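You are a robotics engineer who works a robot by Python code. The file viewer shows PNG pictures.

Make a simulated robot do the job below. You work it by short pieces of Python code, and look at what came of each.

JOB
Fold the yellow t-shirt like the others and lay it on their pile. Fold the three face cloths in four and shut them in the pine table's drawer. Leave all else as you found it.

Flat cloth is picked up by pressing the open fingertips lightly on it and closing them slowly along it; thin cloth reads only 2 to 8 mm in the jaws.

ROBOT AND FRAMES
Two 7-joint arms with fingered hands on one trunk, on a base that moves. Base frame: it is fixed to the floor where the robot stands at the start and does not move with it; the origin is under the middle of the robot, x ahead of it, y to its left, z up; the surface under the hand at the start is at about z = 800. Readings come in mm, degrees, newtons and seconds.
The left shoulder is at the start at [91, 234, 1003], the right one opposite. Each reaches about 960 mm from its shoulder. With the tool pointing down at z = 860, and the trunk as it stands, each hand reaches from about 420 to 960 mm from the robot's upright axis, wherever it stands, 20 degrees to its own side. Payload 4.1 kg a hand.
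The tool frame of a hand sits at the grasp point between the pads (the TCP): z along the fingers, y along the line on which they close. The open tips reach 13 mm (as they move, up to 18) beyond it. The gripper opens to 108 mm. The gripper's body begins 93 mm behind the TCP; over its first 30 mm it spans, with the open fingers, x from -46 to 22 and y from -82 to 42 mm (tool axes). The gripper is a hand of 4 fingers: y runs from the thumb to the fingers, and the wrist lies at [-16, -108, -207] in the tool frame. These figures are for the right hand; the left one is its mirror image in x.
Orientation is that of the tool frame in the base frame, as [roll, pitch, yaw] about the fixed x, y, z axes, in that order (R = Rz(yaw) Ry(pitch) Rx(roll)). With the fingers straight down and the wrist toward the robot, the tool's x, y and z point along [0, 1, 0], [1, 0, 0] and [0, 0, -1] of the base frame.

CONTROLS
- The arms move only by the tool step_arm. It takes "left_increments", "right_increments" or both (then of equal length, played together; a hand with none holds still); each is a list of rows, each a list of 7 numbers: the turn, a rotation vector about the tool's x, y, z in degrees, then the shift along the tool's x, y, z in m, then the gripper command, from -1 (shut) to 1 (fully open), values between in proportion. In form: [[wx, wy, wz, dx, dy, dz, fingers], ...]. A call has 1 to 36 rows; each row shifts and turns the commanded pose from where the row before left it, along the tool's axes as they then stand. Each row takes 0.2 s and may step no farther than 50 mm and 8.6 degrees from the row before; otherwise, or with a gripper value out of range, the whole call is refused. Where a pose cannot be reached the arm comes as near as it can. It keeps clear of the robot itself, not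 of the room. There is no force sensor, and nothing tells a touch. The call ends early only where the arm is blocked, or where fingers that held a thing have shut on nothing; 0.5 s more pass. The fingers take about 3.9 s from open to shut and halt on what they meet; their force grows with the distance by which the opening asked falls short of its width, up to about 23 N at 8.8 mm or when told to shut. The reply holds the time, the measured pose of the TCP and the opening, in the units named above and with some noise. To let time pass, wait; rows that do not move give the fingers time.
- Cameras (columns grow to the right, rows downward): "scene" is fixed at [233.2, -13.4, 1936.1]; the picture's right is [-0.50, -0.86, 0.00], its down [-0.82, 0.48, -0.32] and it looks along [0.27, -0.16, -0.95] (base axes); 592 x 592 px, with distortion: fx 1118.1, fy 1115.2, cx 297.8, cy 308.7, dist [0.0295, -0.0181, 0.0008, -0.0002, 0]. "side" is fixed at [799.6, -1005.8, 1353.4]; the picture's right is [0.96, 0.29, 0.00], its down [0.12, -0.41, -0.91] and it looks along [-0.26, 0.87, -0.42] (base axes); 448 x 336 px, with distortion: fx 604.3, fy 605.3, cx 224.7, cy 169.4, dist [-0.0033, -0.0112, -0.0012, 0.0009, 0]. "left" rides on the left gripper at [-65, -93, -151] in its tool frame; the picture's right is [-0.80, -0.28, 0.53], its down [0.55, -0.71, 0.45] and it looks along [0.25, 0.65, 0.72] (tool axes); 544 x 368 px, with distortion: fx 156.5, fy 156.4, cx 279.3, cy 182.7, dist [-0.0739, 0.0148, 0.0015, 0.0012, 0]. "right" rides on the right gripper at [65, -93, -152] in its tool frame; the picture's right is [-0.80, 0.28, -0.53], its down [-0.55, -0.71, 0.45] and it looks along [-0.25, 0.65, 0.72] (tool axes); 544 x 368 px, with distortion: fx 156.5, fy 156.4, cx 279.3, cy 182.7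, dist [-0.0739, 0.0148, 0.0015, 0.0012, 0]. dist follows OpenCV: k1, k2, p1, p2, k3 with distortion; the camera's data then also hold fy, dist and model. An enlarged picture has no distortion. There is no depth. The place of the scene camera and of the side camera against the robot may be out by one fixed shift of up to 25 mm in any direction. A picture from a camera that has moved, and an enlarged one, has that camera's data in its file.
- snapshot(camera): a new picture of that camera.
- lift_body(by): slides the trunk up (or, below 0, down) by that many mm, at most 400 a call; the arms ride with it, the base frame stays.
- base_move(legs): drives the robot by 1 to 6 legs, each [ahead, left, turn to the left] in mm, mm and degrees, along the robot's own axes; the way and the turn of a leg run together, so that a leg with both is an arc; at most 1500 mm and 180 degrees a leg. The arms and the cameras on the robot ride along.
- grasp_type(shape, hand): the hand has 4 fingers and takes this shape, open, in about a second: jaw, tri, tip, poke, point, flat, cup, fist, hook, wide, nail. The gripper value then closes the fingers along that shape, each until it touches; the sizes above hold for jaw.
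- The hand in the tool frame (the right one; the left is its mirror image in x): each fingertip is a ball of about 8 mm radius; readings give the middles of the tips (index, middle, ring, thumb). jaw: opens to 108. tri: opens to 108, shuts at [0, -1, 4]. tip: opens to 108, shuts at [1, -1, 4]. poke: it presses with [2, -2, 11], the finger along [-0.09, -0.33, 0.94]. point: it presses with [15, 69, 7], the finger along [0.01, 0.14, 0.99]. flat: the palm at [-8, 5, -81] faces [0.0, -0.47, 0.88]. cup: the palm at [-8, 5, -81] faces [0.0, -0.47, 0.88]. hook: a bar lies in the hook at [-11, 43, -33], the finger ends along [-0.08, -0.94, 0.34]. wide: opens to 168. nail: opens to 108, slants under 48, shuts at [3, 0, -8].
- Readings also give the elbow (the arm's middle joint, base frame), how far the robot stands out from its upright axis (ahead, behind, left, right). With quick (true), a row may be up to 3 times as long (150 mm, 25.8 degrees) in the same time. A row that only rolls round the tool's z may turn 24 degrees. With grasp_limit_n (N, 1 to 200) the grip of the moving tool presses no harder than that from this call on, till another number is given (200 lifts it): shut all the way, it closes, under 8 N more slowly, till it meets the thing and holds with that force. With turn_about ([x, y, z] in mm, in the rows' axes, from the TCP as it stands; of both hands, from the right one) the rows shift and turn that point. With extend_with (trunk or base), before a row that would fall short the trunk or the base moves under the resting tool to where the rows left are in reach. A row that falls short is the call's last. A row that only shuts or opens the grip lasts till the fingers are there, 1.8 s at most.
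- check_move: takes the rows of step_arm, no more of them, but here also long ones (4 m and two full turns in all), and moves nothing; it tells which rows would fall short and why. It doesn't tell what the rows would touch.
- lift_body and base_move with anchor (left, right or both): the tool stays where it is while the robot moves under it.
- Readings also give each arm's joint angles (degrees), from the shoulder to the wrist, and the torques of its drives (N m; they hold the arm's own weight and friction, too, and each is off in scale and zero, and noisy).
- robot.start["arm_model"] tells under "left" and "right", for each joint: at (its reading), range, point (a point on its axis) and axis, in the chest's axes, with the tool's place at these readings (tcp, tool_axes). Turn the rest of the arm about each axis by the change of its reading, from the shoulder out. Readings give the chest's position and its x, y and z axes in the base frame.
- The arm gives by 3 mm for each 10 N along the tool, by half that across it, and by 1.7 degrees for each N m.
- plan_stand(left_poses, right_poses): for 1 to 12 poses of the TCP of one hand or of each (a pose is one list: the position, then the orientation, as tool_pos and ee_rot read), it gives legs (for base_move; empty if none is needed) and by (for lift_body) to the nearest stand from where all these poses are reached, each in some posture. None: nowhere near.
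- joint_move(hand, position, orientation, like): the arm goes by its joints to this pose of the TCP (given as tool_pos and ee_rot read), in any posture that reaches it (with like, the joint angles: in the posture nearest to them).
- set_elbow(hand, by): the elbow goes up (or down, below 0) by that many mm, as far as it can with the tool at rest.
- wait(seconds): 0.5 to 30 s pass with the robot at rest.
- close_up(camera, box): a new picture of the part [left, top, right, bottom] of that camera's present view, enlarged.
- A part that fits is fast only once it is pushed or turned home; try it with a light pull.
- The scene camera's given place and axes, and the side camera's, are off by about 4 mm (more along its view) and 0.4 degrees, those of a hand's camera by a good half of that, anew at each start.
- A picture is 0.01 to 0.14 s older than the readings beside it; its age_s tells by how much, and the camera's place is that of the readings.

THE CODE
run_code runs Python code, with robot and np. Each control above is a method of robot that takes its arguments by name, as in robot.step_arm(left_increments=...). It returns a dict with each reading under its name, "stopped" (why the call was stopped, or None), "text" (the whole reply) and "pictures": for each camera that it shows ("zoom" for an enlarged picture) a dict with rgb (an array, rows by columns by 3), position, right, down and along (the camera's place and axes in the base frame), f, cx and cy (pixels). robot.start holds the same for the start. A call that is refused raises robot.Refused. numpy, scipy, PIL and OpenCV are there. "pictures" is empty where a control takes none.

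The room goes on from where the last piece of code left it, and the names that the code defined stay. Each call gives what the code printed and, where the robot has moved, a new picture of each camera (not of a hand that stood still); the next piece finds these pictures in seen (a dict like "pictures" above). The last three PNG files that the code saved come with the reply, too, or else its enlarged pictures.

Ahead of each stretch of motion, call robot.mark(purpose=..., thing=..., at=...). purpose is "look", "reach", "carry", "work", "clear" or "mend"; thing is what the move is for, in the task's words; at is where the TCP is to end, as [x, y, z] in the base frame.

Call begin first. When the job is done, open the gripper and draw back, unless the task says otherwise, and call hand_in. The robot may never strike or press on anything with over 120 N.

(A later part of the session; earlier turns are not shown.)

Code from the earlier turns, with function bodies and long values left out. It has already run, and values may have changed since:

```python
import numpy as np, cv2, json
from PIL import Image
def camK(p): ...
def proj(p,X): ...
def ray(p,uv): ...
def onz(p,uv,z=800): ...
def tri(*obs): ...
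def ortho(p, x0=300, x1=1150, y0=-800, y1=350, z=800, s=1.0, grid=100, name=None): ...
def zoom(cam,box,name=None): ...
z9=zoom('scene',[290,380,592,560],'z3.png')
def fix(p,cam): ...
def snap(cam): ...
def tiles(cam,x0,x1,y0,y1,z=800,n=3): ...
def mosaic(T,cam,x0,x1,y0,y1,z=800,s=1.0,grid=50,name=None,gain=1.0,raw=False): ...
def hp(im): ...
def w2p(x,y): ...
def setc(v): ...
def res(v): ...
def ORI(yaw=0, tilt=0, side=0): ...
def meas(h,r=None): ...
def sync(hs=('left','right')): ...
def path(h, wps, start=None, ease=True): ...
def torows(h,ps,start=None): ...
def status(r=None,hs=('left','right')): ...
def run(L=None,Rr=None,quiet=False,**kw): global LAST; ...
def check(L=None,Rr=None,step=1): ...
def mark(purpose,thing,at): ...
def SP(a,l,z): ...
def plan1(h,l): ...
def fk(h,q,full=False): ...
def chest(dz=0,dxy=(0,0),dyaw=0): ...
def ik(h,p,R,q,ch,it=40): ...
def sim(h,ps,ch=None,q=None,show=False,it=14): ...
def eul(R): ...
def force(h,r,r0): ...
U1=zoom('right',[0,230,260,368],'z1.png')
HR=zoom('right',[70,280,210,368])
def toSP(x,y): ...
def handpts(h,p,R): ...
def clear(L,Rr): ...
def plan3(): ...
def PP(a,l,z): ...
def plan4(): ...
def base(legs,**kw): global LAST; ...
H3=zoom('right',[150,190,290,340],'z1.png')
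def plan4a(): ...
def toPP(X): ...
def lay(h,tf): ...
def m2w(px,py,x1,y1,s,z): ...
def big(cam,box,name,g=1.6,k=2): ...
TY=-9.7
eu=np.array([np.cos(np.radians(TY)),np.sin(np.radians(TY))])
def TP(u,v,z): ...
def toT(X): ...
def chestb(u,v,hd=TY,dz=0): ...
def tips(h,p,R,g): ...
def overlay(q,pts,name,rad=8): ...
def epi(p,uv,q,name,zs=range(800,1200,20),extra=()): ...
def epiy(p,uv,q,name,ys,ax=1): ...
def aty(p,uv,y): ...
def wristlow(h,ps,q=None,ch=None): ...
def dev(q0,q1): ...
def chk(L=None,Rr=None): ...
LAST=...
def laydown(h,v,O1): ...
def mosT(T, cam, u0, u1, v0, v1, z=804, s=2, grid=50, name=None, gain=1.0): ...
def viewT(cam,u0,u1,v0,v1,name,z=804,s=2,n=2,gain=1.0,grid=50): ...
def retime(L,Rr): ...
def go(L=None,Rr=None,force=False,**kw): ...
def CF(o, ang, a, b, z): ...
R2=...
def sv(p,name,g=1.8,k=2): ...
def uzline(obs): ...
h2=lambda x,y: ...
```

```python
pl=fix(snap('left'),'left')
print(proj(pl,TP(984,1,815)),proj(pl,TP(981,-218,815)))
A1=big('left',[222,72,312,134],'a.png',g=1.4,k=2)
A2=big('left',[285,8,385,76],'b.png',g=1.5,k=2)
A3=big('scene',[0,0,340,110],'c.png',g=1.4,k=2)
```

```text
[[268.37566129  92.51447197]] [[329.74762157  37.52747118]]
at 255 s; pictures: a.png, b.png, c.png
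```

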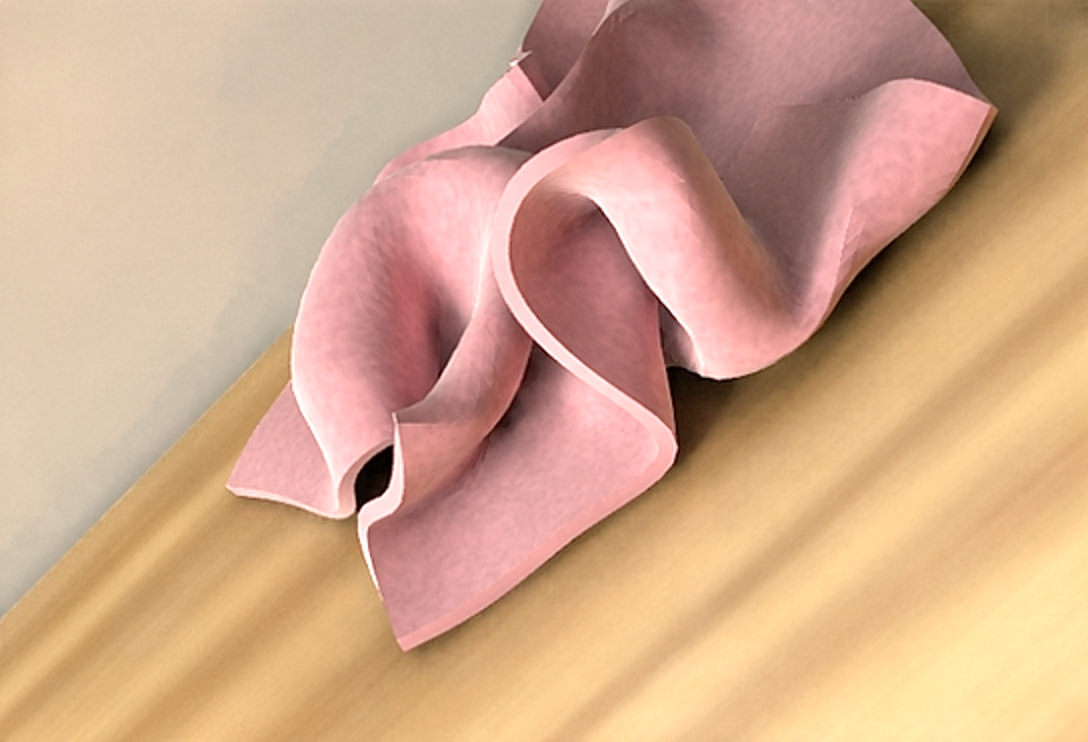

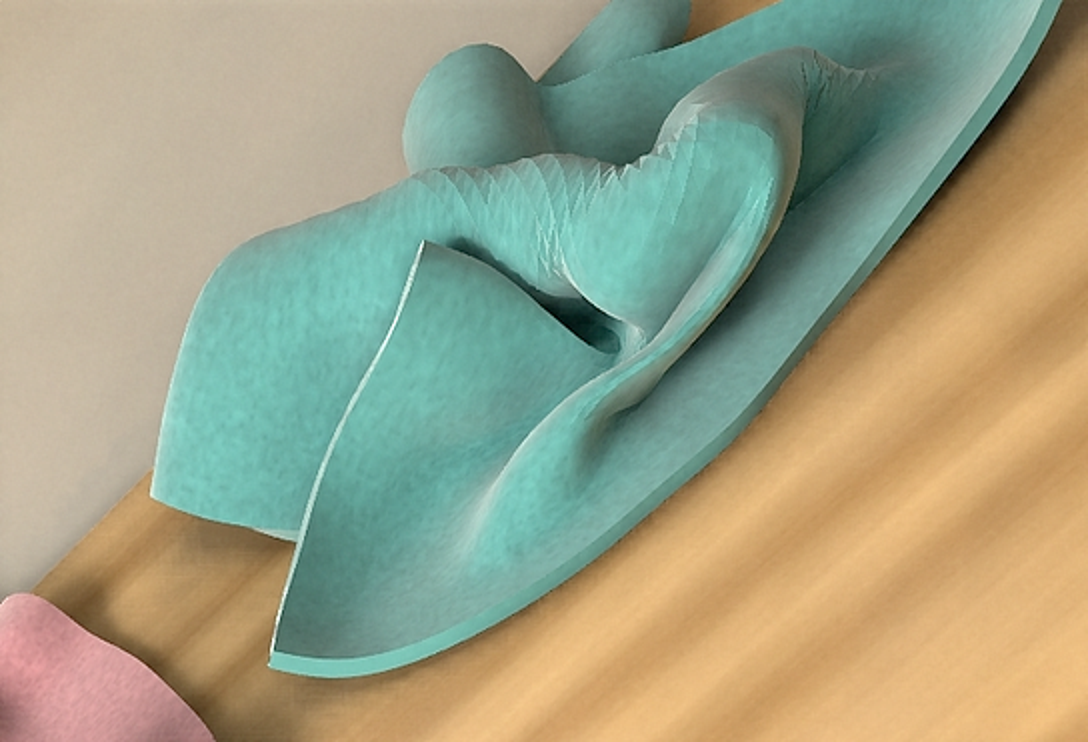

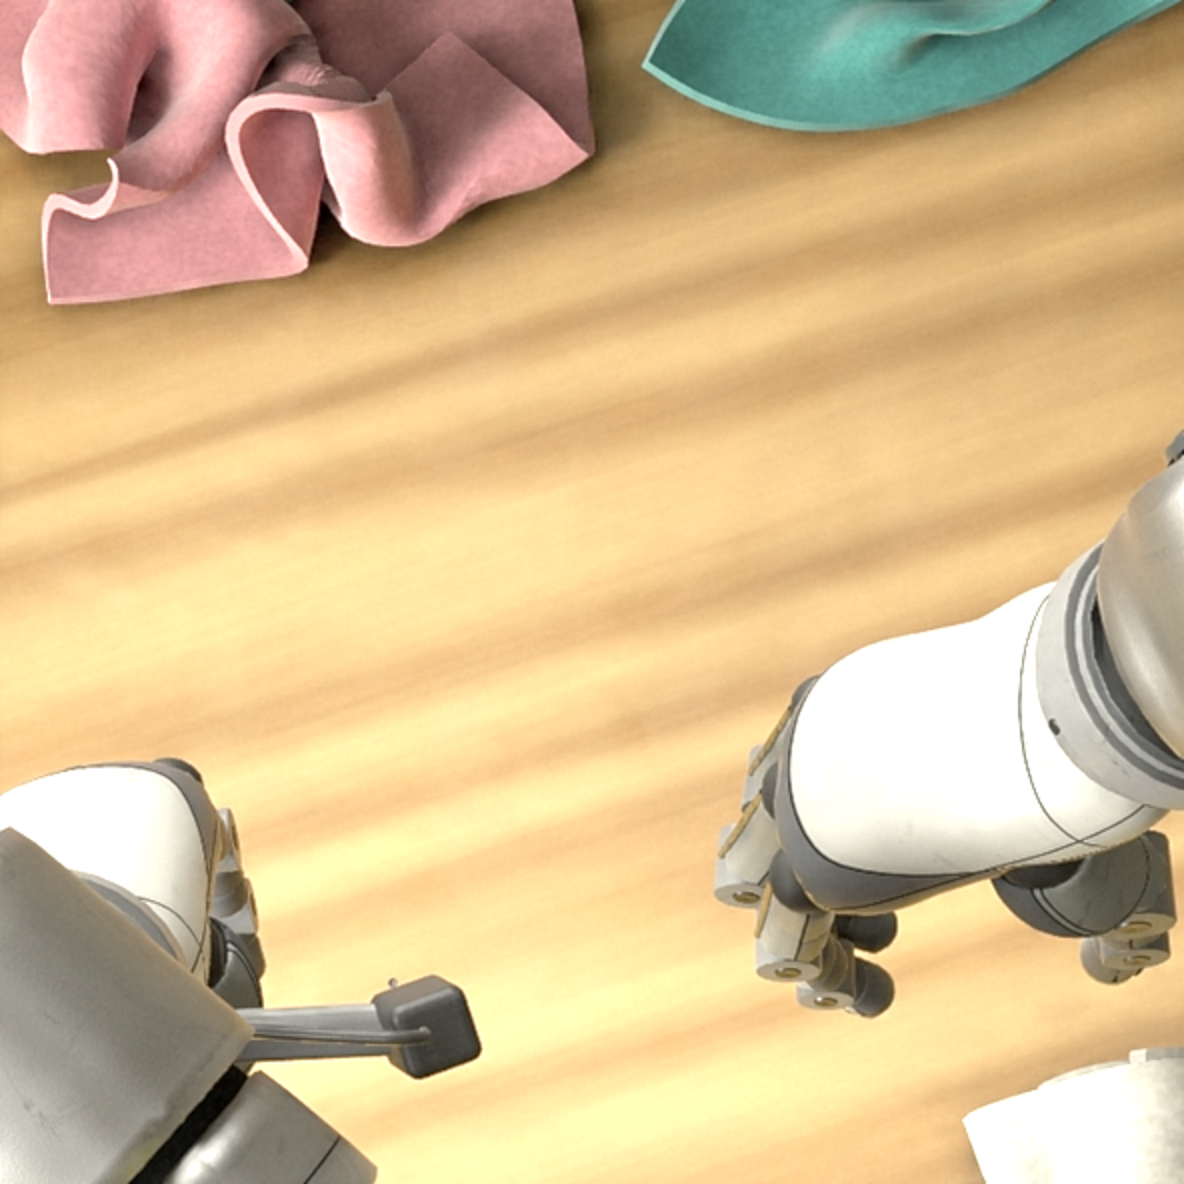

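```python
pr=fix(snap('right'),'right');ps=fix(snap('side'),'side')
print(proj(pr,TP(981,-218,815)),proj(ps,TP(930,-330,815)))
B1=big('left',[290,0,410,82],'a.png',g=1.5,k=2)
B2=big('right',[310,245,460,347],'b.png',g=1.6,k=2)
B3=big('side',[358,260,448,336],'c.png',g=1.0,k=2)
```

```text
[[382.92660032 275.41207797]] [[428.16511839 415.64858871]]
at 255 s; pictures: a.png, b.png, c.png
```

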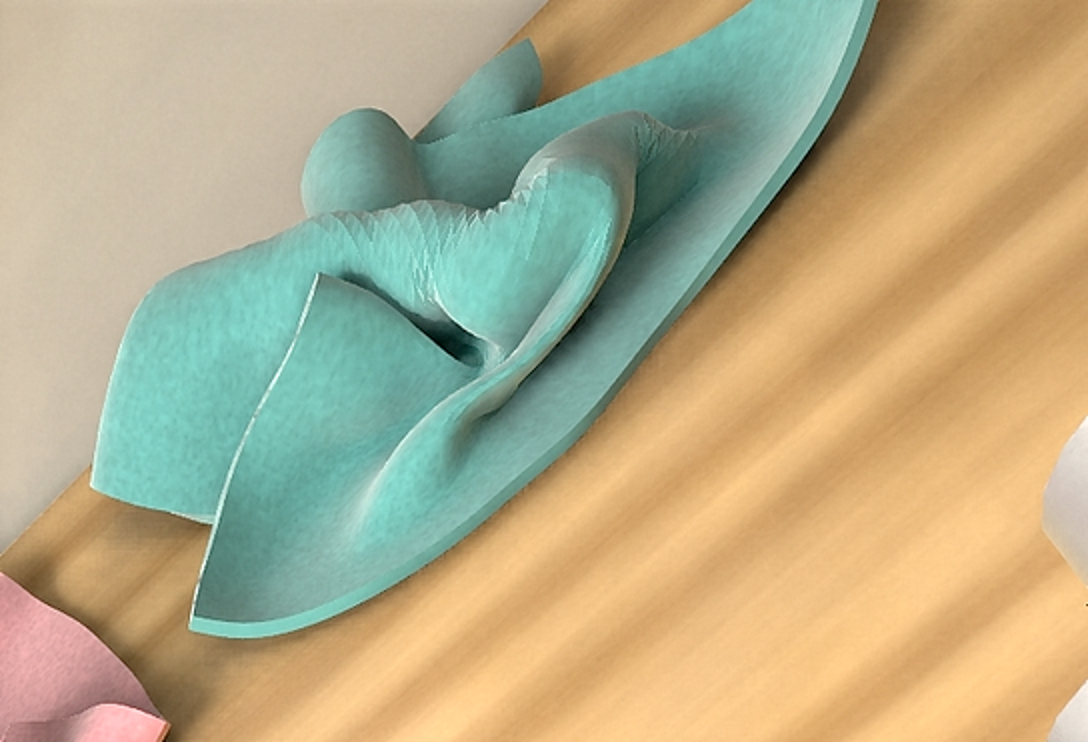

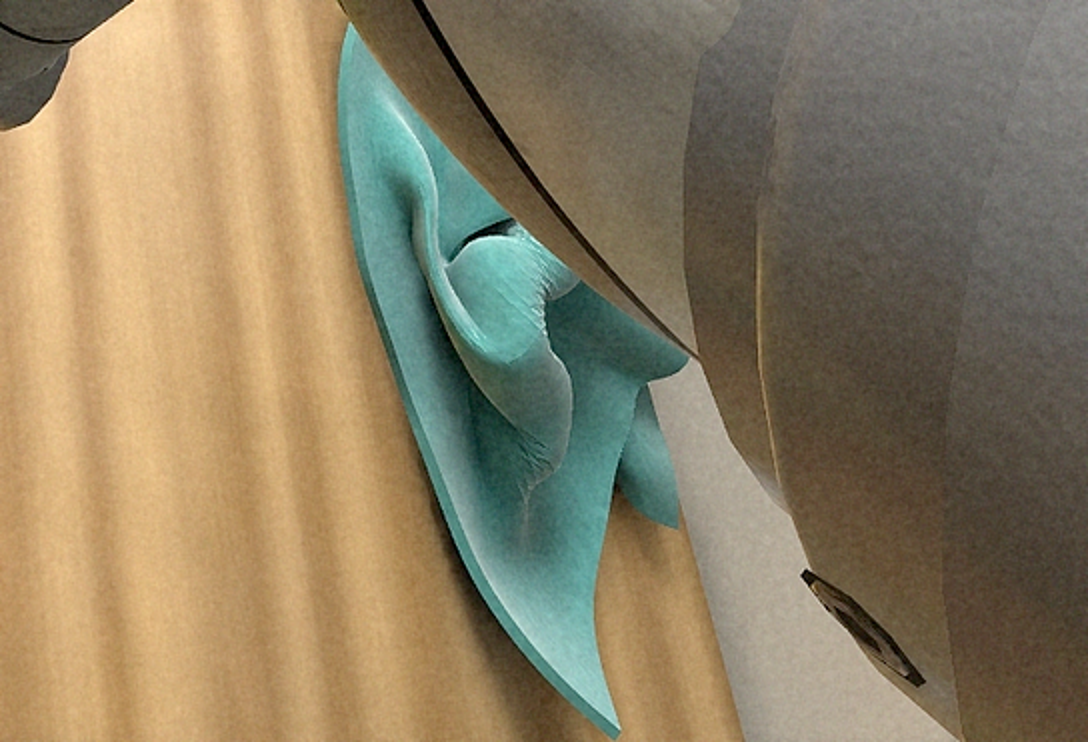

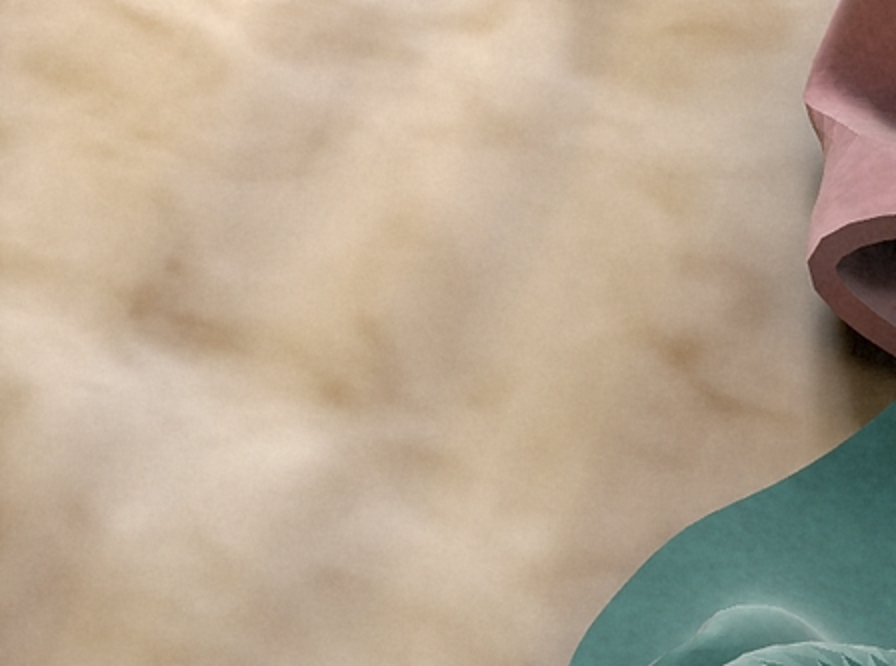

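```python
X,e=tri((A2,(271,658)),(A3,(645,66)));print('left corner',toT(X),e)
for z in (805,820,835,850): print(z,toT(onz(B2,(618,733),z)[0]))
def curve3(p,pts,q,qpts):
    # for each point in p, the point on q's polyline whose ray passes nearest
    qp=np.array(qpts,float);t=np.linspace(0,len(qp)-1,400);Q=np.c_[np.interp(t,np.arange(len(qp)),qp[:,0]),np.interp(t,np.arange(len(qp)),qp[:,1])]
    out=[]
    for uv in pts:
        best=min(((sum(e),X) for X,e in (tri((p,uv),(q,w)) for w in Q)),key=lambda a:a[0])
        out.append(best[1]);print(uv,toT(best[1]),round(best[0],1))
    return out
eB2=[(348,30),(340,100),(347,180),(372,300),(410,420),(445,510),(485,590),(540,660),(618,733)]
eB1=[(192,624),(260,629),(330,605),(420,558),(520,485),(600,405),(680,305),(760,205),(820,120),(860,40),(872,0)]
_=curve3(B1,eB1[2:],B2,eB2)
print('left edge')
_=curve3(A3,[(660,32),(675,4)],A2,[(275,650),(288,590),(305,520),(335,440),(390,335),(422,242)])
print('right edge')
_=curve3(B1,[(750,2),(680,45),(600,82),(520,110),(420,143)],B2,[(620,730),(600,670),(597,600),(610,500),(628,430),(645,383)])
```

```text
left corner [ 932.3 -113.5  820.5] [0.1, 0.1]
805 [ 986.8 -386.9  805. ]
820 [ 961.3 -374.2  820. ]
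835 [ 935.8 -361.5  835. ]
850 [ 910.4 -348.8  850. ]
(330, 605) [1291.9 -356.8  519. ] 0.2
(420, 558) [ 879.  -161.   819.2] 0.0
(520, 485) [ 832.4 -160.8  851. ] 0.0
(600, 405) [ 782.3 -142.9  891.8] 0.0
(680, 305) [ 913.5 -279.1  795.3] 0.0
(760, 205) [ 911.  -303.6  803.8] 0.0
(820, 120) [ 907.3 -318.6  813.6] 0.0
(860, 40) [ 909.8 -332.1  821.9] 0.0
(872, 0) [ 914.7 -339.8  824.9] 0.0
left edge
(660, 32) [ 947.7 -123.3  812.9] 0.0
(675, 4) [ 956.  -131.4  812.9] 0.0
right edge
(750, 2) [1004.7 -385.1  794.2] 0.0
(680, 45) [ 984.3 -340.4  812.9] 0.0
(600, 82) [ 996.9 -321.7  815.6] 0.0
(520, 110) [1009.1 -302.   820.8] 0.0
(420, 143) [1034.5 -282.7  823.3] 0.0
at 255 s; pictures: none, as the robot has not moved
```

```python
for uv,z in [((690,97),813),((740,120),808),((820,132),804),((900,125),804),((1000,97),804)]: print(toT(onz(A3,uv,z)[0]))
for hd,tl in ((45,5),(45,15),(55,10)):
    L=path('left',[(10,TP(890,-95,875),ORI(TY-hd,tl),36),(4,TP(930,-142,813),ORI(TY-hd,tl),36)])
    Rr=path('right',[(10,TP(890,-385,875),ORI(TY+hd,tl),36),(4,TP(945,-345,813),ORI(TY+hd,tl),36)])
    print(hd,tl,chk(L,Rr),sim('left',L)[:3],sim('right',Rr)[:3],clear(L,Rr))
```

```text
[ 920.8 -124.5  813. ]
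[ 910.  -137.6  808. ]
[ 898.9 -161.3  804. ]
[ 892.1 -186.9  804. ]
[ 890.5 -221.3  804. ]
45 5 left hand would fall short: row 13, 14 (row 13: the arm is stretched; short by 26.0 mm and 0.0 degrees; the last pose is in reach with the t | right hand would fall short: row 12, 13, 14 (row 12: the arm is stretched; short by 13.0 mm and 0.0 degrees; the last pose is in reach with  (np.float64(48.8), array([ 30.,   5., -67.,  22.,  36., -89., -27.]), array([ 72.,  49., -40., 126.,  90., -33.,  55.])) (np.float64(55.1), array([ 57.,  16., -72.,   9.,  54., -67., -62.]), array([ 70.,  54., -41., 124.,  99., -41.,  33.])) (83, 0, (np.int64(7), np.int64(2)))
45 15 left hand would fall short: row 13, 14 (row 13: the arm is stretched; short by 3.0 mm and 0.0 degrees; the last pose is in reach with the tr | right hand would fall short: row 13, 14 (row 13: the arm is stretched; short by 25.0 mm and 0.0 degrees; the last pose is in reach with the  (np.float64(28.8), array([ 29.,   6., -58.,  23.,  35., -89., -38.]), array([ 68.,  49., -40., 126.,  90., -26.,  55.])) (np.float64(36.3), array([ 54.,  20., -72.,  21.,  54., -67., -65.]), array([ 64.,  56., -29., 125., 105., -31.,  33.])) (83, 0, (np.int64(7), np.int64(2)))
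55 10 left hand would fall short: row 12, 13, 14 (row 12: the arm is stretched; short by 12.0 mm and 0.0 degrees; the last pose is in reach with t | right hand would fall short: row 11, 12, 13, 14 (row 11: the arm is stretched; short by 6.0 mm and 0.0 degrees; the last pose is in reach wi (np.float64(66.6), array([ 29.,   1., -51.,  11.,  36., -89., -58.]), array([ 73.,  49., -40., 126.,  97., -40.,  55.])) (np.float64(68.2), array([ 57.,  18., -72.,  13.,  54., -67., -74.]), array([ 69.,  55., -31., 125., 108., -40.,  33.])) (83, 0, (np.int64(7), np.int64(2)))
at 255 s; pictures: scene, side
```

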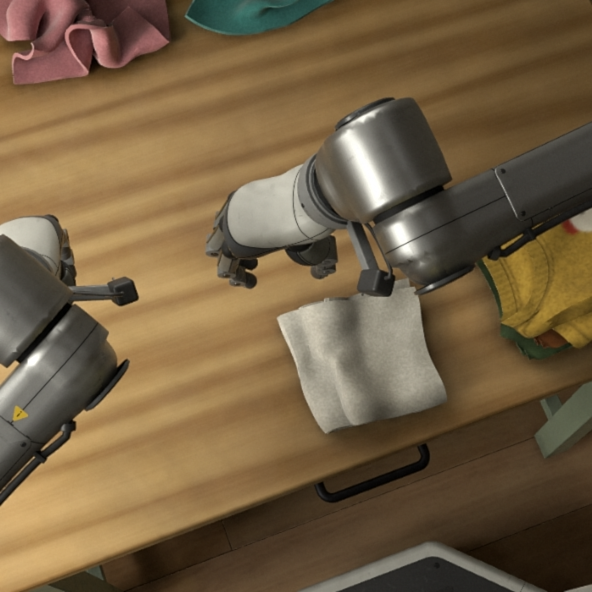

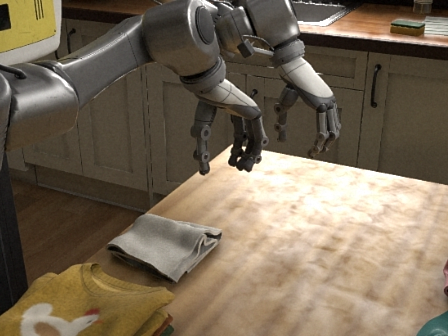

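```python
for (bu,bv) in ((120,-160),(140,-170),(140,-200)):
  for hd,tl in ((40,10),(45,15)):
    ch=chestb(bu,bv)
    L=path('left',[(10,TP(890,-95,875),ORI(TY-hd,tl),36),(4,TP(930,-142,813),ORI(TY-hd,tl),36)])
    Rr=path('right',[(10,TP(890,-385,875),ORI(TY+hd,tl),36),(4,TP(945,-345,813),ORI(TY+hd,tl),36)])
    print(bu,bv,hd,tl,'\n ',sim('left',L,ch=ch)[:3],'\n ',sim('right',Rr,ch=ch)[:3])
print(robot.start['arm_model']['left'])
```

```text
120 -160 40 10 
  (np.float64(0.0), array([ 21.,  17., -55.,  57.,  35., -88.,   5.]), array([ 54.,  55., -37., 135.,  51., -35.,  56.])) 
  (np.float64(0.0), array([ 51.,  34., -75.,  56.,  47., -72., -18.]), array([ 61.,  56., -66., 130.,  87., -27.,  42.]))
120 -160 45 15 
  (np.float64(0.0), array([ 21.,  19., -55.,  58.,  34., -88.,  -5.]), array([ 54.,  55., -37., 135.,  60., -30.,  56.])) 
  (np.float64(0.0), array([ 50.,  34., -75.,  53.,  46., -72., -39.]), array([ 61.,  58., -61., 130., 101., -23.,  42.]))
140 -170 40 10 
  (np.float64(0.0), array([ 18.,  20., -54.,  64.,  34., -88.,   9.]), array([ 51.,  58., -36., 138.,  46., -38.,  57.])) 
  (np.float64(0.0), array([ 50.,  32., -76.,  65.,  44., -75.,  -5.]), array([ 61.,  57., -66., 132.,  78., -25.,  46.]))
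140 -170 45 15 
  (np.float64(0.0), array([ 18.,  22., -55.,  65.,  34., -87.,  -0.]), array([ 50.,  58., -36., 138.,  54., -31.,  57.])) 
  (np.float64(0.0), array([ 49.,  32., -76.,  63.,  44., -74., -27.]), array([ 61.,  58., -67., 132.,  96., -20.,  45.]))
140 -200 40 10 
  (np.float64(0.0), array([ 15.,  23., -52.,  66.,  37., -84.,   6.]), array([ 49.,  61., -32., 137.,  48., -38.,  54.])) 
  (np.float64(0.0), array([ 51.,  28., -77.,  65.,  43., -75.,   1.]), array([ 63.,  54., -66., 129.,  72., -24.,  47.]))
140 -200 45 15 
  (np.float64(0.0), array([ 15.,  25., -52.,  67.,  37., -83.,  -4.]), array([ 49.,  61., -32., 137.,  57., -32.,  54.])) 
  (np.float64(0.0), array([ 50.,  28., -77.,  64.,  42., -75., -19.]), array([ 63.,  55., -67., 129.,  90., -19.,  47.]))
{'at': [75.64, 58.47, -51.34, 130.31, 63.93, -98.42, 81.56], 'range': [[-66.0, 170.0], [-23.0, 147.0], [-147.0, 147.0], [2.0, 144.0], [-164.0, 164.0], [-115.0, 115.0], [-172.0, 172.0]], 'point': [[66.1, 166.4, 0.4], [87.1, 235.2, 16.1], [170.8, 313.9, 18.3], [386.4, 475.5, 32.5], [420.1, 374.3, 60.5], [477.4, 164.3, 145.7], [510.8, 164.3, 102.0]], 'axis': [[0.0012, -0.9556, -0.2948], [0.2444, -0.2856, 0.9267], [-0.7279, -0.6854, -0.0193], [0.2094, -0.1954, -0.9581], [-0.0269, 0.9783, -0.2054], [-0.786, -0.1477, -0.6004], [-0.6071, 0.0004, 0.7947]], 'slides': [False, False, False, False, False, False, False], 'tcp': [587.0, 148.0, -60.5], 'tool_axes': [[-0.0004, 1.0, -0.0009], [1.0, 0.0004, 0.0066], [0.0066, -0.0009, -1.0]]}
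at 255 s; pictures: none, as the robot has not moved
```

```python
mark('reach','teal face cloth',TP(895,-108,868))
base([[59,-33,0]])
print(toT(list(LAST['robot x, y, heading'][:2])+[0]))
L=path('left',[(10,TP(895,-108,868),ORI(TY-42,10),38)])
Rr=path('right',[(10,TP(900,-378,868),ORI(TY+42,10),38)])
go(L,Rr)
C1=big('left',[230,110,380,260],'a.png',g=1.5,k=2)
C2=big('right',[164,110,314,260],'b.png',g=1.5,k=2)
```

```text
base [  44.  -136.7   -9.8] -> [97.7, -172.5, -10.1] None
[ 125.4 -153.6    0. ]
clear 82 every row is in reach
left 0.0 [ 29.  28. -51.  79.  34. -89.  11.] [ 50.  49. -40. 126.  47. -45.  55.]
right 0.0 [ 54.  39. -72.  79.  53. -67.  -5.] [ 62.  51. -65. 124.  77. -31.  34.]
left pos [ 864.6 -258.6  867.4] err [ 0.6 -1.3 -0.6] roterr [0.1 0.1 0.2] gap 38.2 q [48.8, 27.9, -50.5, 79.9, 46.1, -45.9, 11.3] elb [539.0, 104.0, 1051.0]
right pos [ 824.4 -525.2  867. ] err [ 1. -1. -1.] roterr [-0.2 -0.1 -0. ] gap 38.0 q [54.3, 49.0, -64.6, 80.6, 74.5, -30.7, -2.7] elb [383.0, -695.0, 1136.0]
t 260.6 stopped None
at 261 s; pictures: scene, right, left, side, a.png, b.png
```

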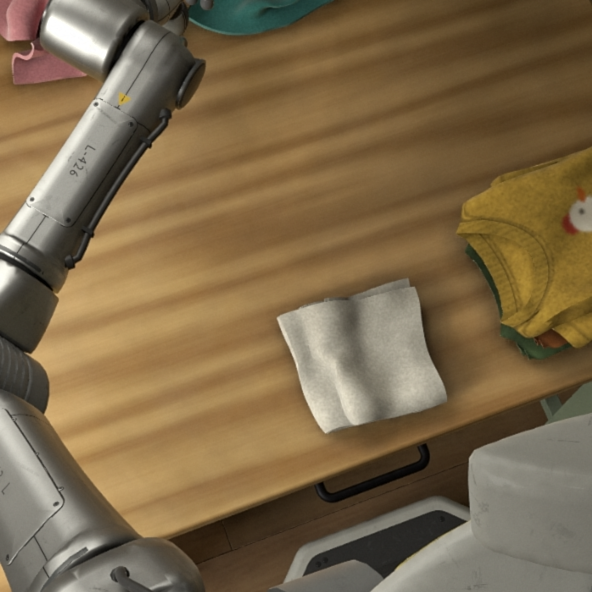

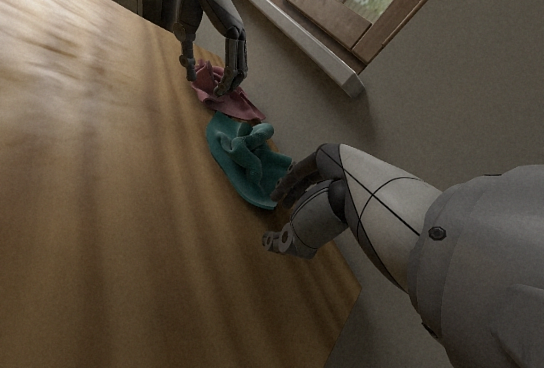

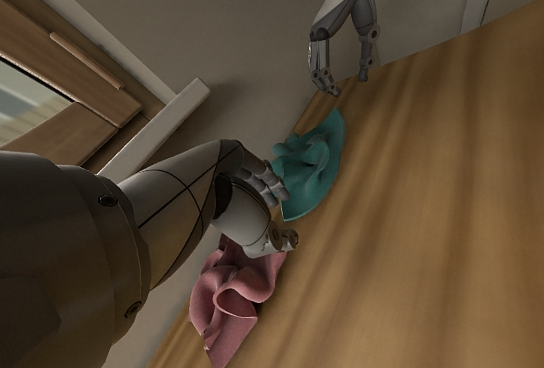

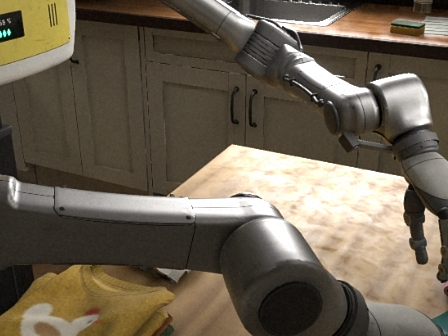

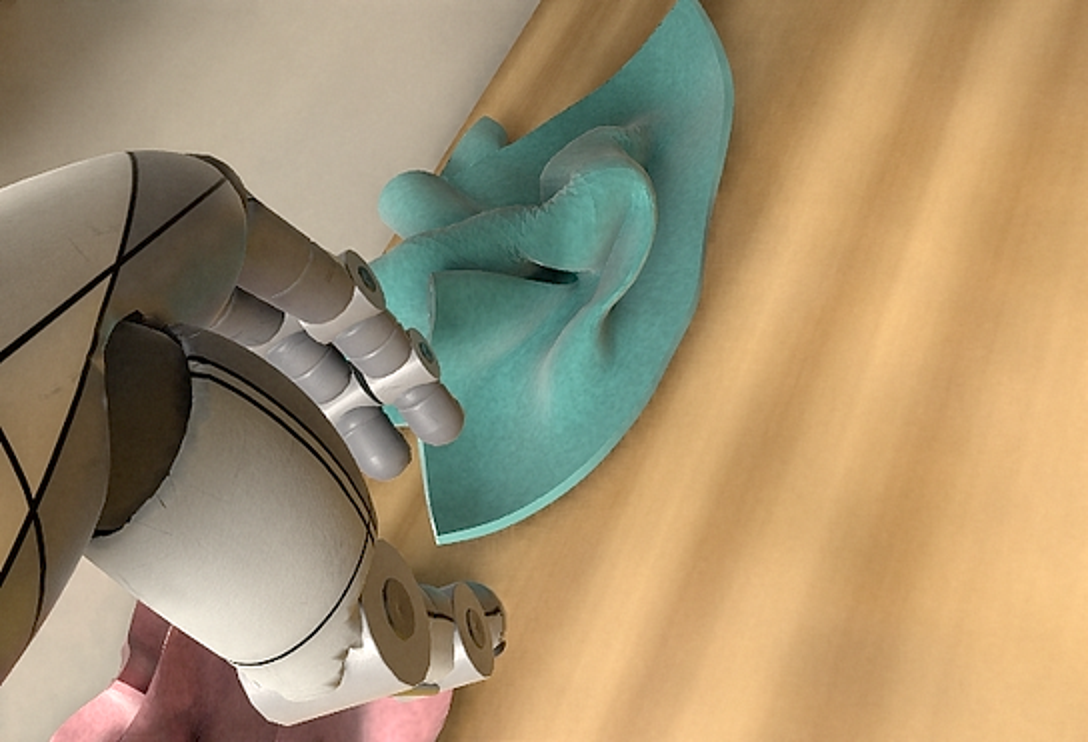

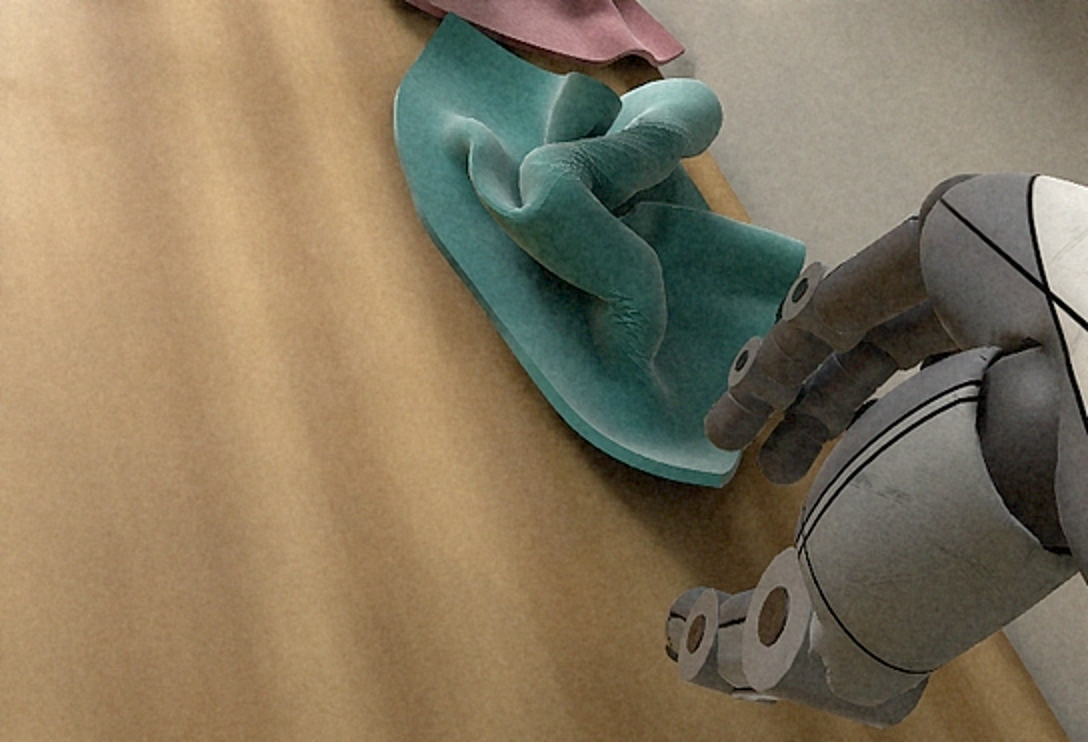

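```python
X,e=tri((C1,(438,537)),(A3,(645,66)),(C2,(450,15)));print('left corner',toT(X),e)
X,e=tri((C2,(722,475)),(B2,(620,729)));print('right corner',toT(X),e)
print('near edge left')
_=curve3(A3,[(690,92),(740,113),(800,125)],C1,[(438,537),(490,524),(540,499),(590,460),(635,410),(680,335)])
print('near edge right')
_=curve3(C2,[(690,470),(650,461),(610,441),(570,410)],B2,[(420,420),(452,505),(490,585),(545,655),(620,729)])
print('left edge')
_=curve3(A3,[(660,35),(675,7)],C1,[(438,537),(428,490),(420,445),(425,380),(433,330),(433,275)])
print('right edge')
C3=big('left',[290,80,380,150],'a.png',g=1.5,k=2)
_=curve3(C1,[(665,20),(640,52),(600,88),(550,118)],B2,[(620,730),(600,670),(597,600),(610,500),(628,430),(645,383)])
X,e=tri((C1,(433,272)),(A2,(422,242)));print('peak',toT(X),e)
```

```text
left corner [ 935.3 -113.7  816.6] [0.4, 0.6, 0.4]
right corner [ 933.9 -359.3  836.9] [0.3, 0.3]
near edge left
(690, 92) [ 928.4 -126.3  803.9] 0.0
(740, 113) [ 916.1 -139.3  802.4] 0.0
(800, 125) [ 905.5 -156.5  801.3] 0.0
near edge right
(690, 470) [ 931.7 -351.7  826.6] 0.0
(650, 461) [ 967.2 -324.   768.9] 0.0
(610, 441) [ 921.6 -327.8  808.6] 0.4
(570, 410) [ 902.9 -319.5  820.8] 0.6
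left edge
(660, 35) [ 942.8 -122.2  818.7] 0.0
(675, 7) [ 952.6 -130.5  816.5] 0.0
right edge
(665, 20) [ 939.9 -350.3  831.9] 0.0
(640, 52) [ 941.8 -328.3  834.7] 1.0
(600, 88) [ 980.4 -343.8  811.4] 2.8
(550, 118) [1055.9 -384.8  766.9] 0.0
peak [ 953.6 -190.2  860. ] [0.1, 0.1]
at 261 s; pictures: a.png
```

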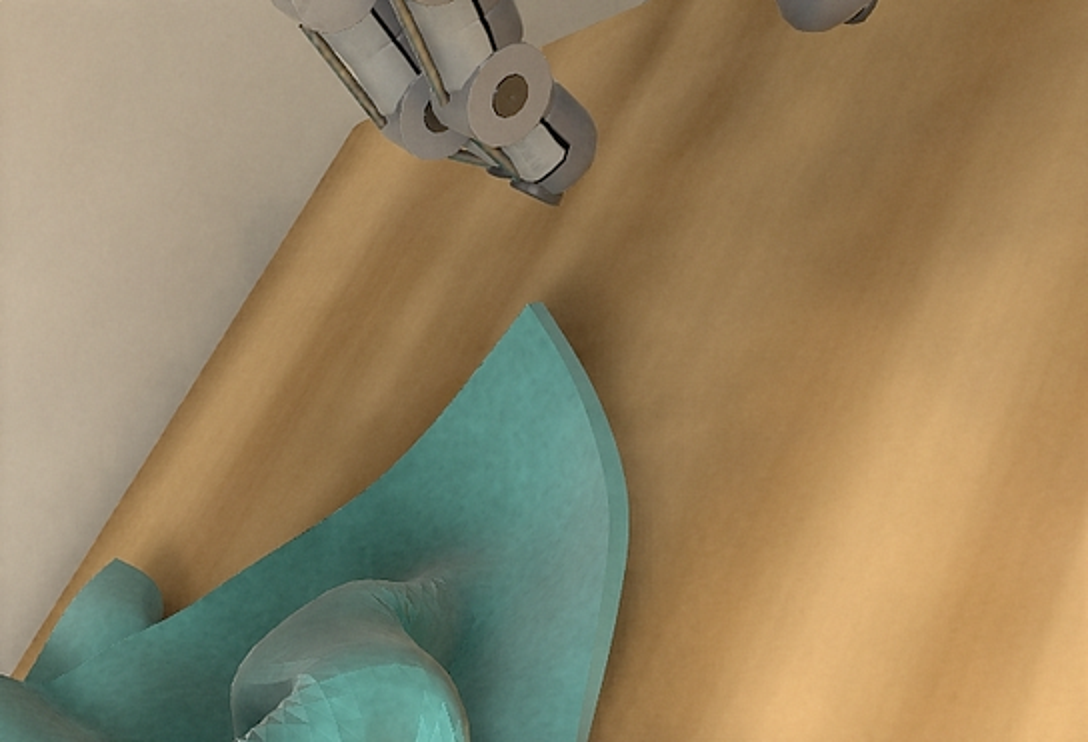

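```python
X,e=tri((C2,(722,475)),(B2,(620,729)),(C3,(529,304)));print('right corner',toT(X),e)
print('pink right edge',[toT(onz(A3,uv,z)[0]) for uv,z in (((590,155),815),((578,0),808))])
RL=ORI(TY-78,8,14);RR=ORI(TY+68,6,-12)
PL=TP(938,-130.5,814.5);PR=TP(931,-342,820)
L=path('left',[(5,TP(932,-126,850),ORI(TY-75,8,13),38),(4,PL,RL,38)])
Rr=path('right',[(5,TP(926,-352,860),ORI(TY+66,6,-11),38),(4,PR,RR,38)])
print(chk(L,Rr),sim('left',L),sim('right',Rr),clear(L,Rr))
print([toT(t) for t in tips('left',PL,RL,38)]);print([toT(t) for t in tips('right',PR,RR,38)])
overlay(C1,tips('left',PL,RL,38),'a.png');overlay(C3,tips('right',PR,RR,38),'b.png')
```

```text
right corner [ 932.9 -359.3  837. ] [0.5, 0.7, 1.0]
pink right edge [array([910.5, -86.8, 815. ]), array([ 972.2, -102.5,  808. ])]
every row is in reach (np.float64(0.0), array([ 50.,  17., -58.,  44.,  50., -44., -64.]), array([ 62.,  28., -52.,  78.,  91., -40.,   6.]), np.float64(17.0)) (np.float64(0.0), array([ 55.,  35., -65.,  57.,  78., -40., -56.]), array([ 60.,  48., -61.,  79.,  97., -31.,  -8.]), np.float64(12.0)) (115, 8, (np.int64(1), np.int64(1)))
[array([ 936.6, -159. ,  812.4]), array([ 954. , -154.6,  816.8]), array([ 969. , -150.3,  824.7]), array([ 934.5, -104.2,  808.6])]
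[array([ 934.3, -313.7,  817.2]), array([ 951. , -320.9,  821. ]), array([ 965.3, -327.5,  828.4]), array([ 922.9, -367.4,  815. ])]
at 261 s; pictures: scene, side, a.png, b.png
```

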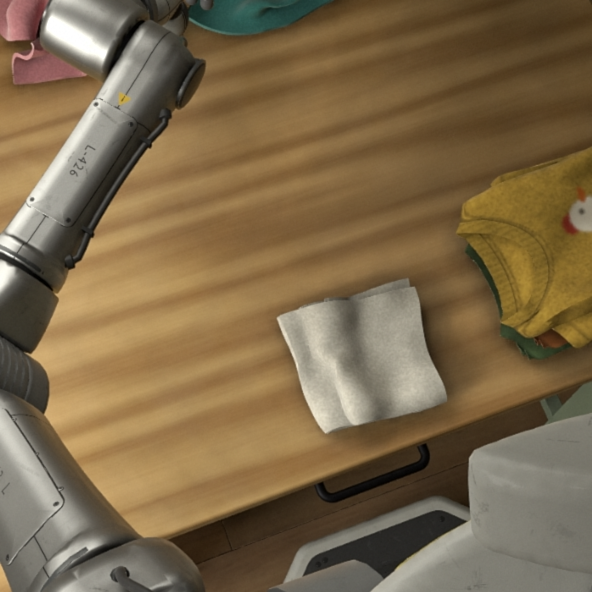

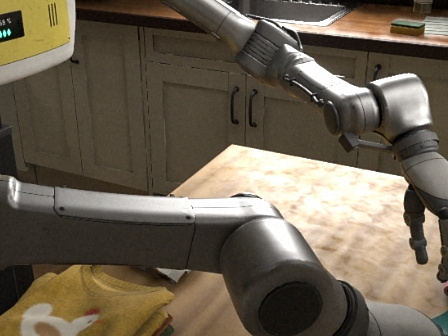

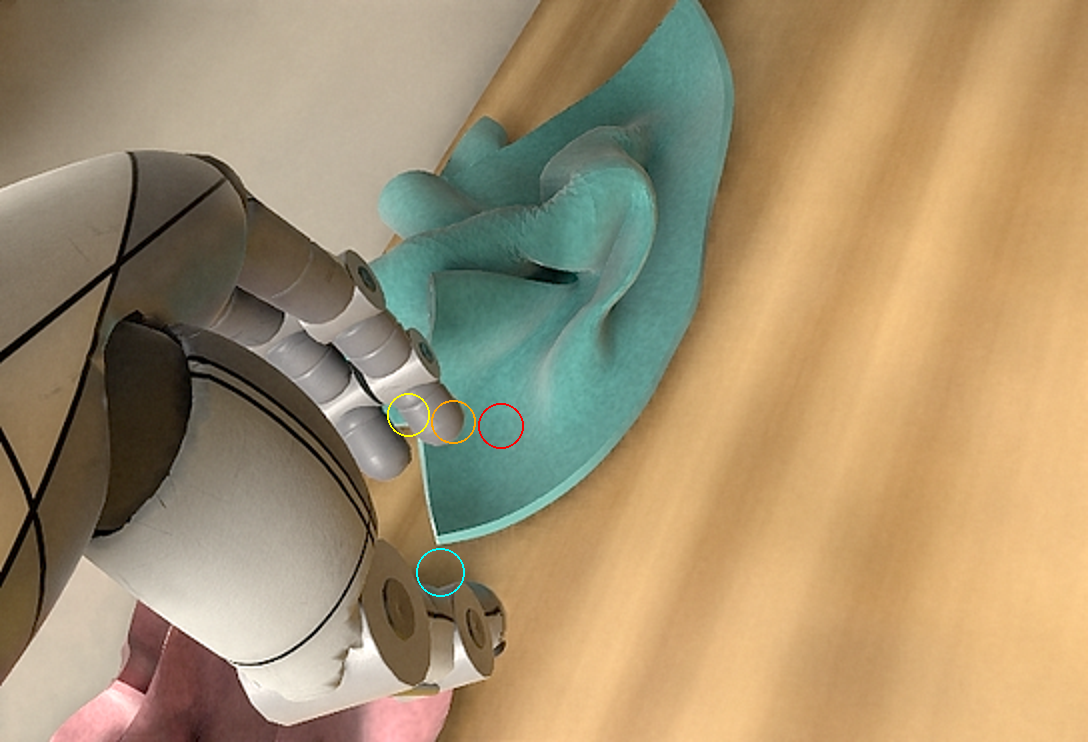

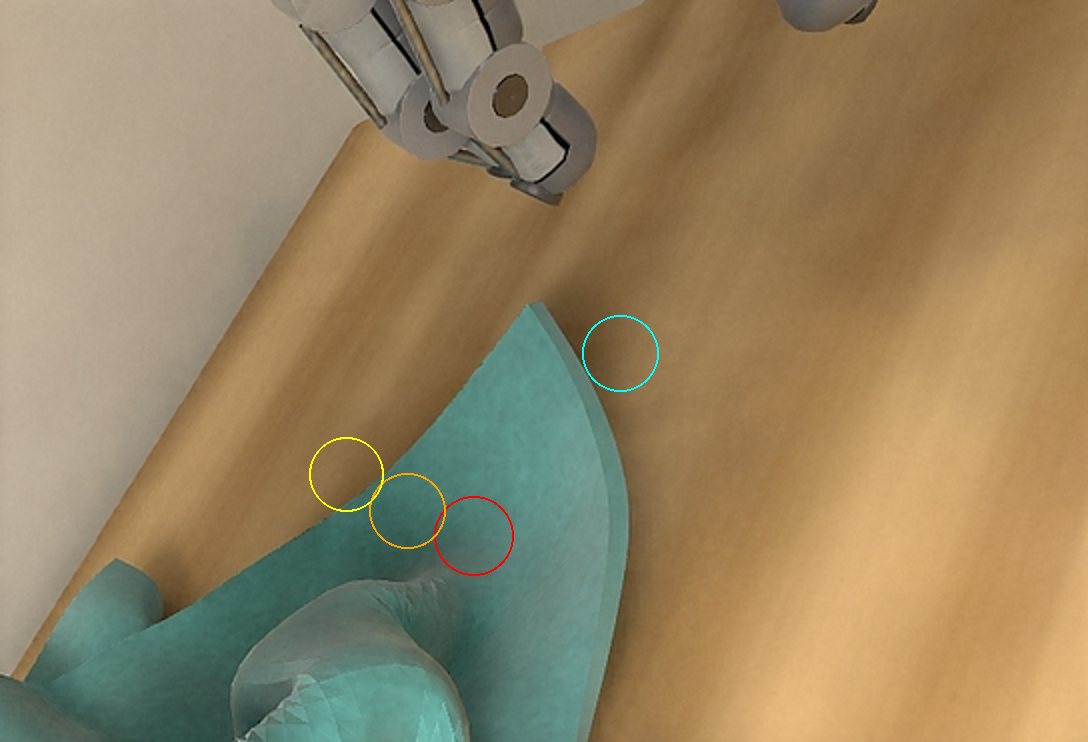

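```python
PL=TP(936.5,-130.5,814.5);PR=TP(930,-342,819)
L=path('left',[(5,TP(931,-125,850),ORI(TY-75,8,13),38),(4,PL,RL,38)])
Rr=path('right',[(5,TP(926,-350,860),ORI(TY+66,6,-11),38),(4,PR,RR,38)])
mark('reach','teal face cloth',PL)
go(L,Rr)
C1=big('left',[230,150,350,260],'a.png',g=1.5,k=2)
C2=big('right',[194,150,314,260],'b.png',g=1.5,k=2)
```

```text
clear 115 every row is in reach
left 0.0 [ 50.  18. -57.  45.  50. -44. -63.] [ 61.  28. -52.  78.  91. -40.   6.]
right 0.0 [ 55.  35. -66.  57.  78. -39. -56.] [ 60.  48. -62.  79.  97. -31.  -8.]
left pos [ 903.4 -288.   817.1] err [ 2.3 -1.6  2.6] roterr [ 0.5 -0.3  0. ] gap 37.0 q [61.0, 17.8, -52.9, 46.6, 87.7, -43.5, -61.4] elb [570.1, 11.0, 1098.0]
right pos [ 859.5 -495.4  818.9] err [ 0.4 -1.6 -0.1] roterr [ 0.2  0.2 -0.2] gap 37.9 q [58.1, 35.5, -60.6, 58.5, 95.5, -39.8, -54.4] elb [437.0, -622.0, 1117.0]
t 263.8 stopped None
at 264 s; pictures: scene, right, left, side, a.png, b.png
```

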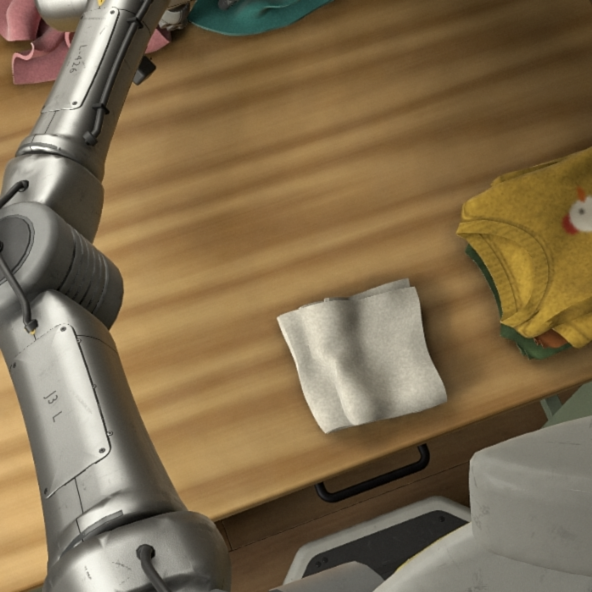

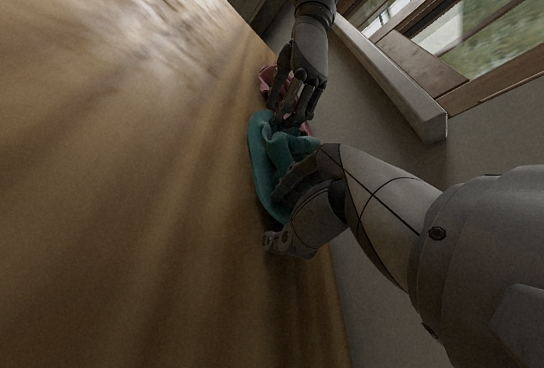

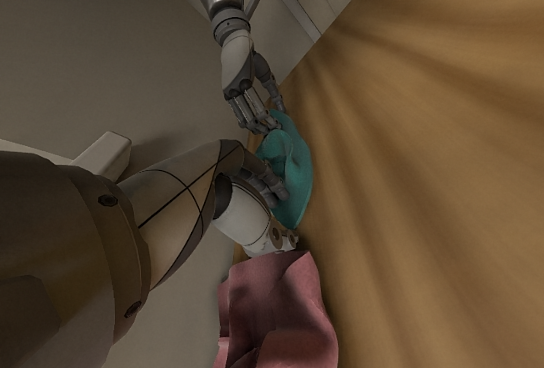

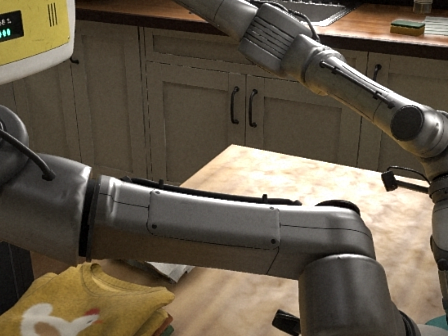

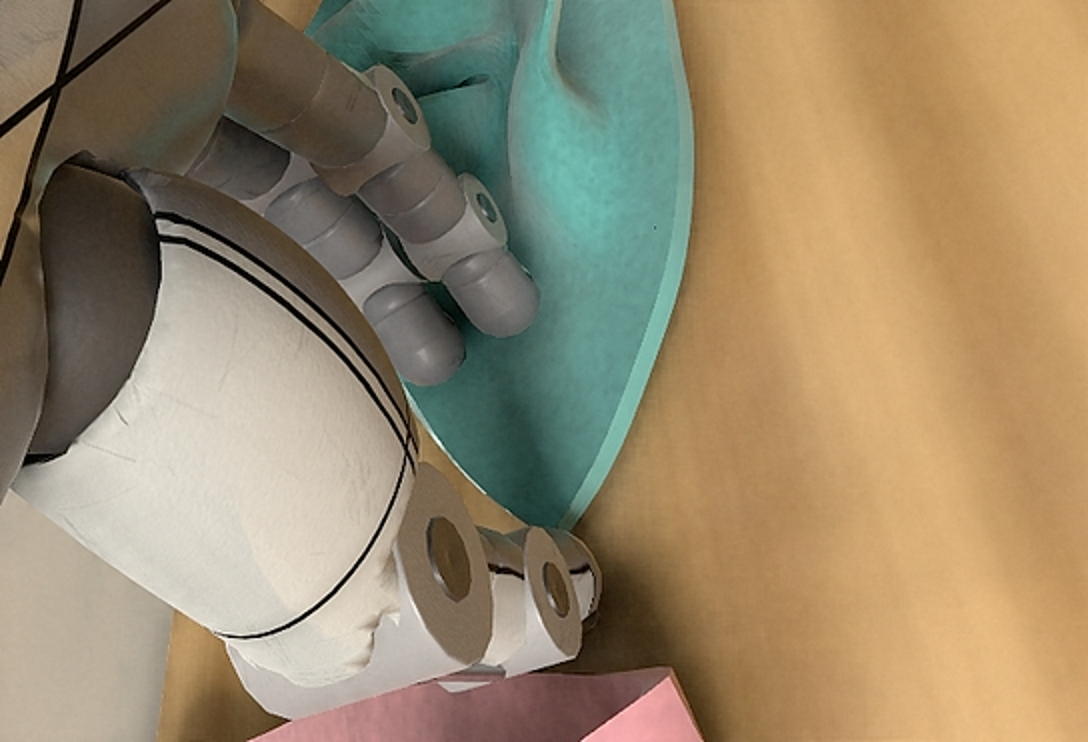

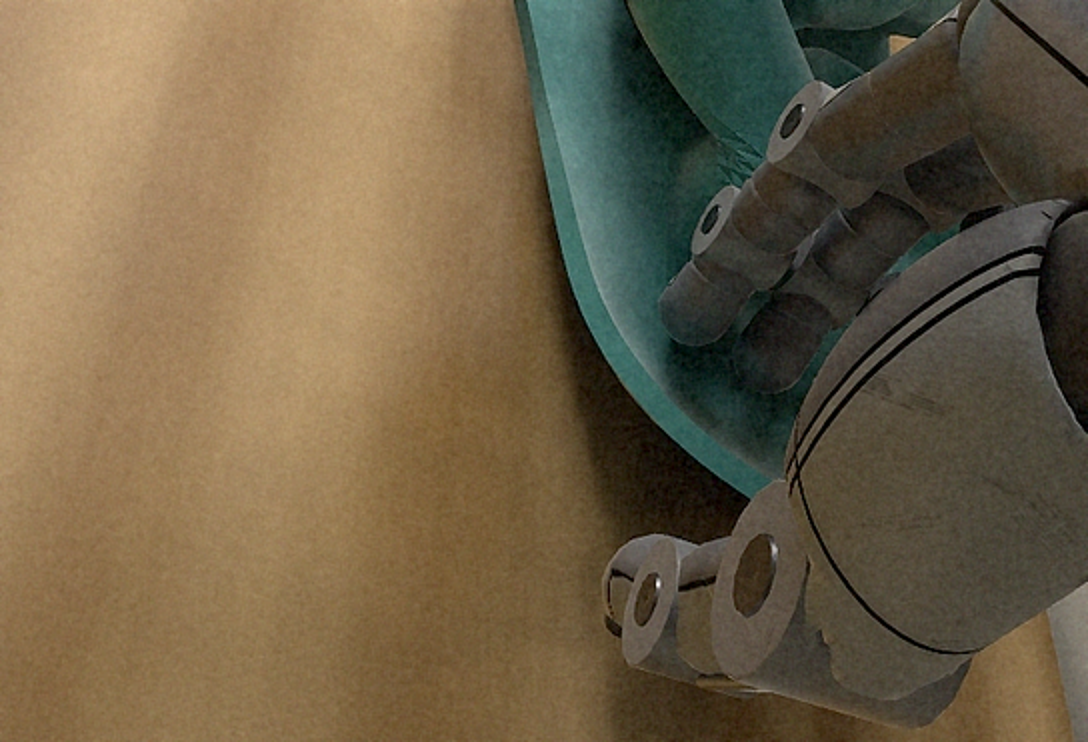

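```python
S1=big('scene',[140,0,240,60],'a.png',g=1.6,k=2)
S2=big('right',[235,85,325,150],'b.png',g=2.0,k=2)
S3=big('left',[260,205,320,260],'c.png',g=1.6,k=2)
print(LAST['left_fingertips'])
p,R=meas('left');print([toT(p+R.apply(t)) for t in LAST['left_fingertips']])
```

```text
[[-8.6, 26.7, 3.7], [9.9, 27.3, 4.0], [26.9, 28.0, 0.1], [0.9, -26.4, 2.8]]
[array([ 937.4, -159.8,  814.9]), array([ 955. , -156.1,  819.2]), array([ 970.1, -152.6,  827.2]), array([ 935.2, -106.1,  811.2])]
at 264 s; pictures: a.png, b.png, c.png
```

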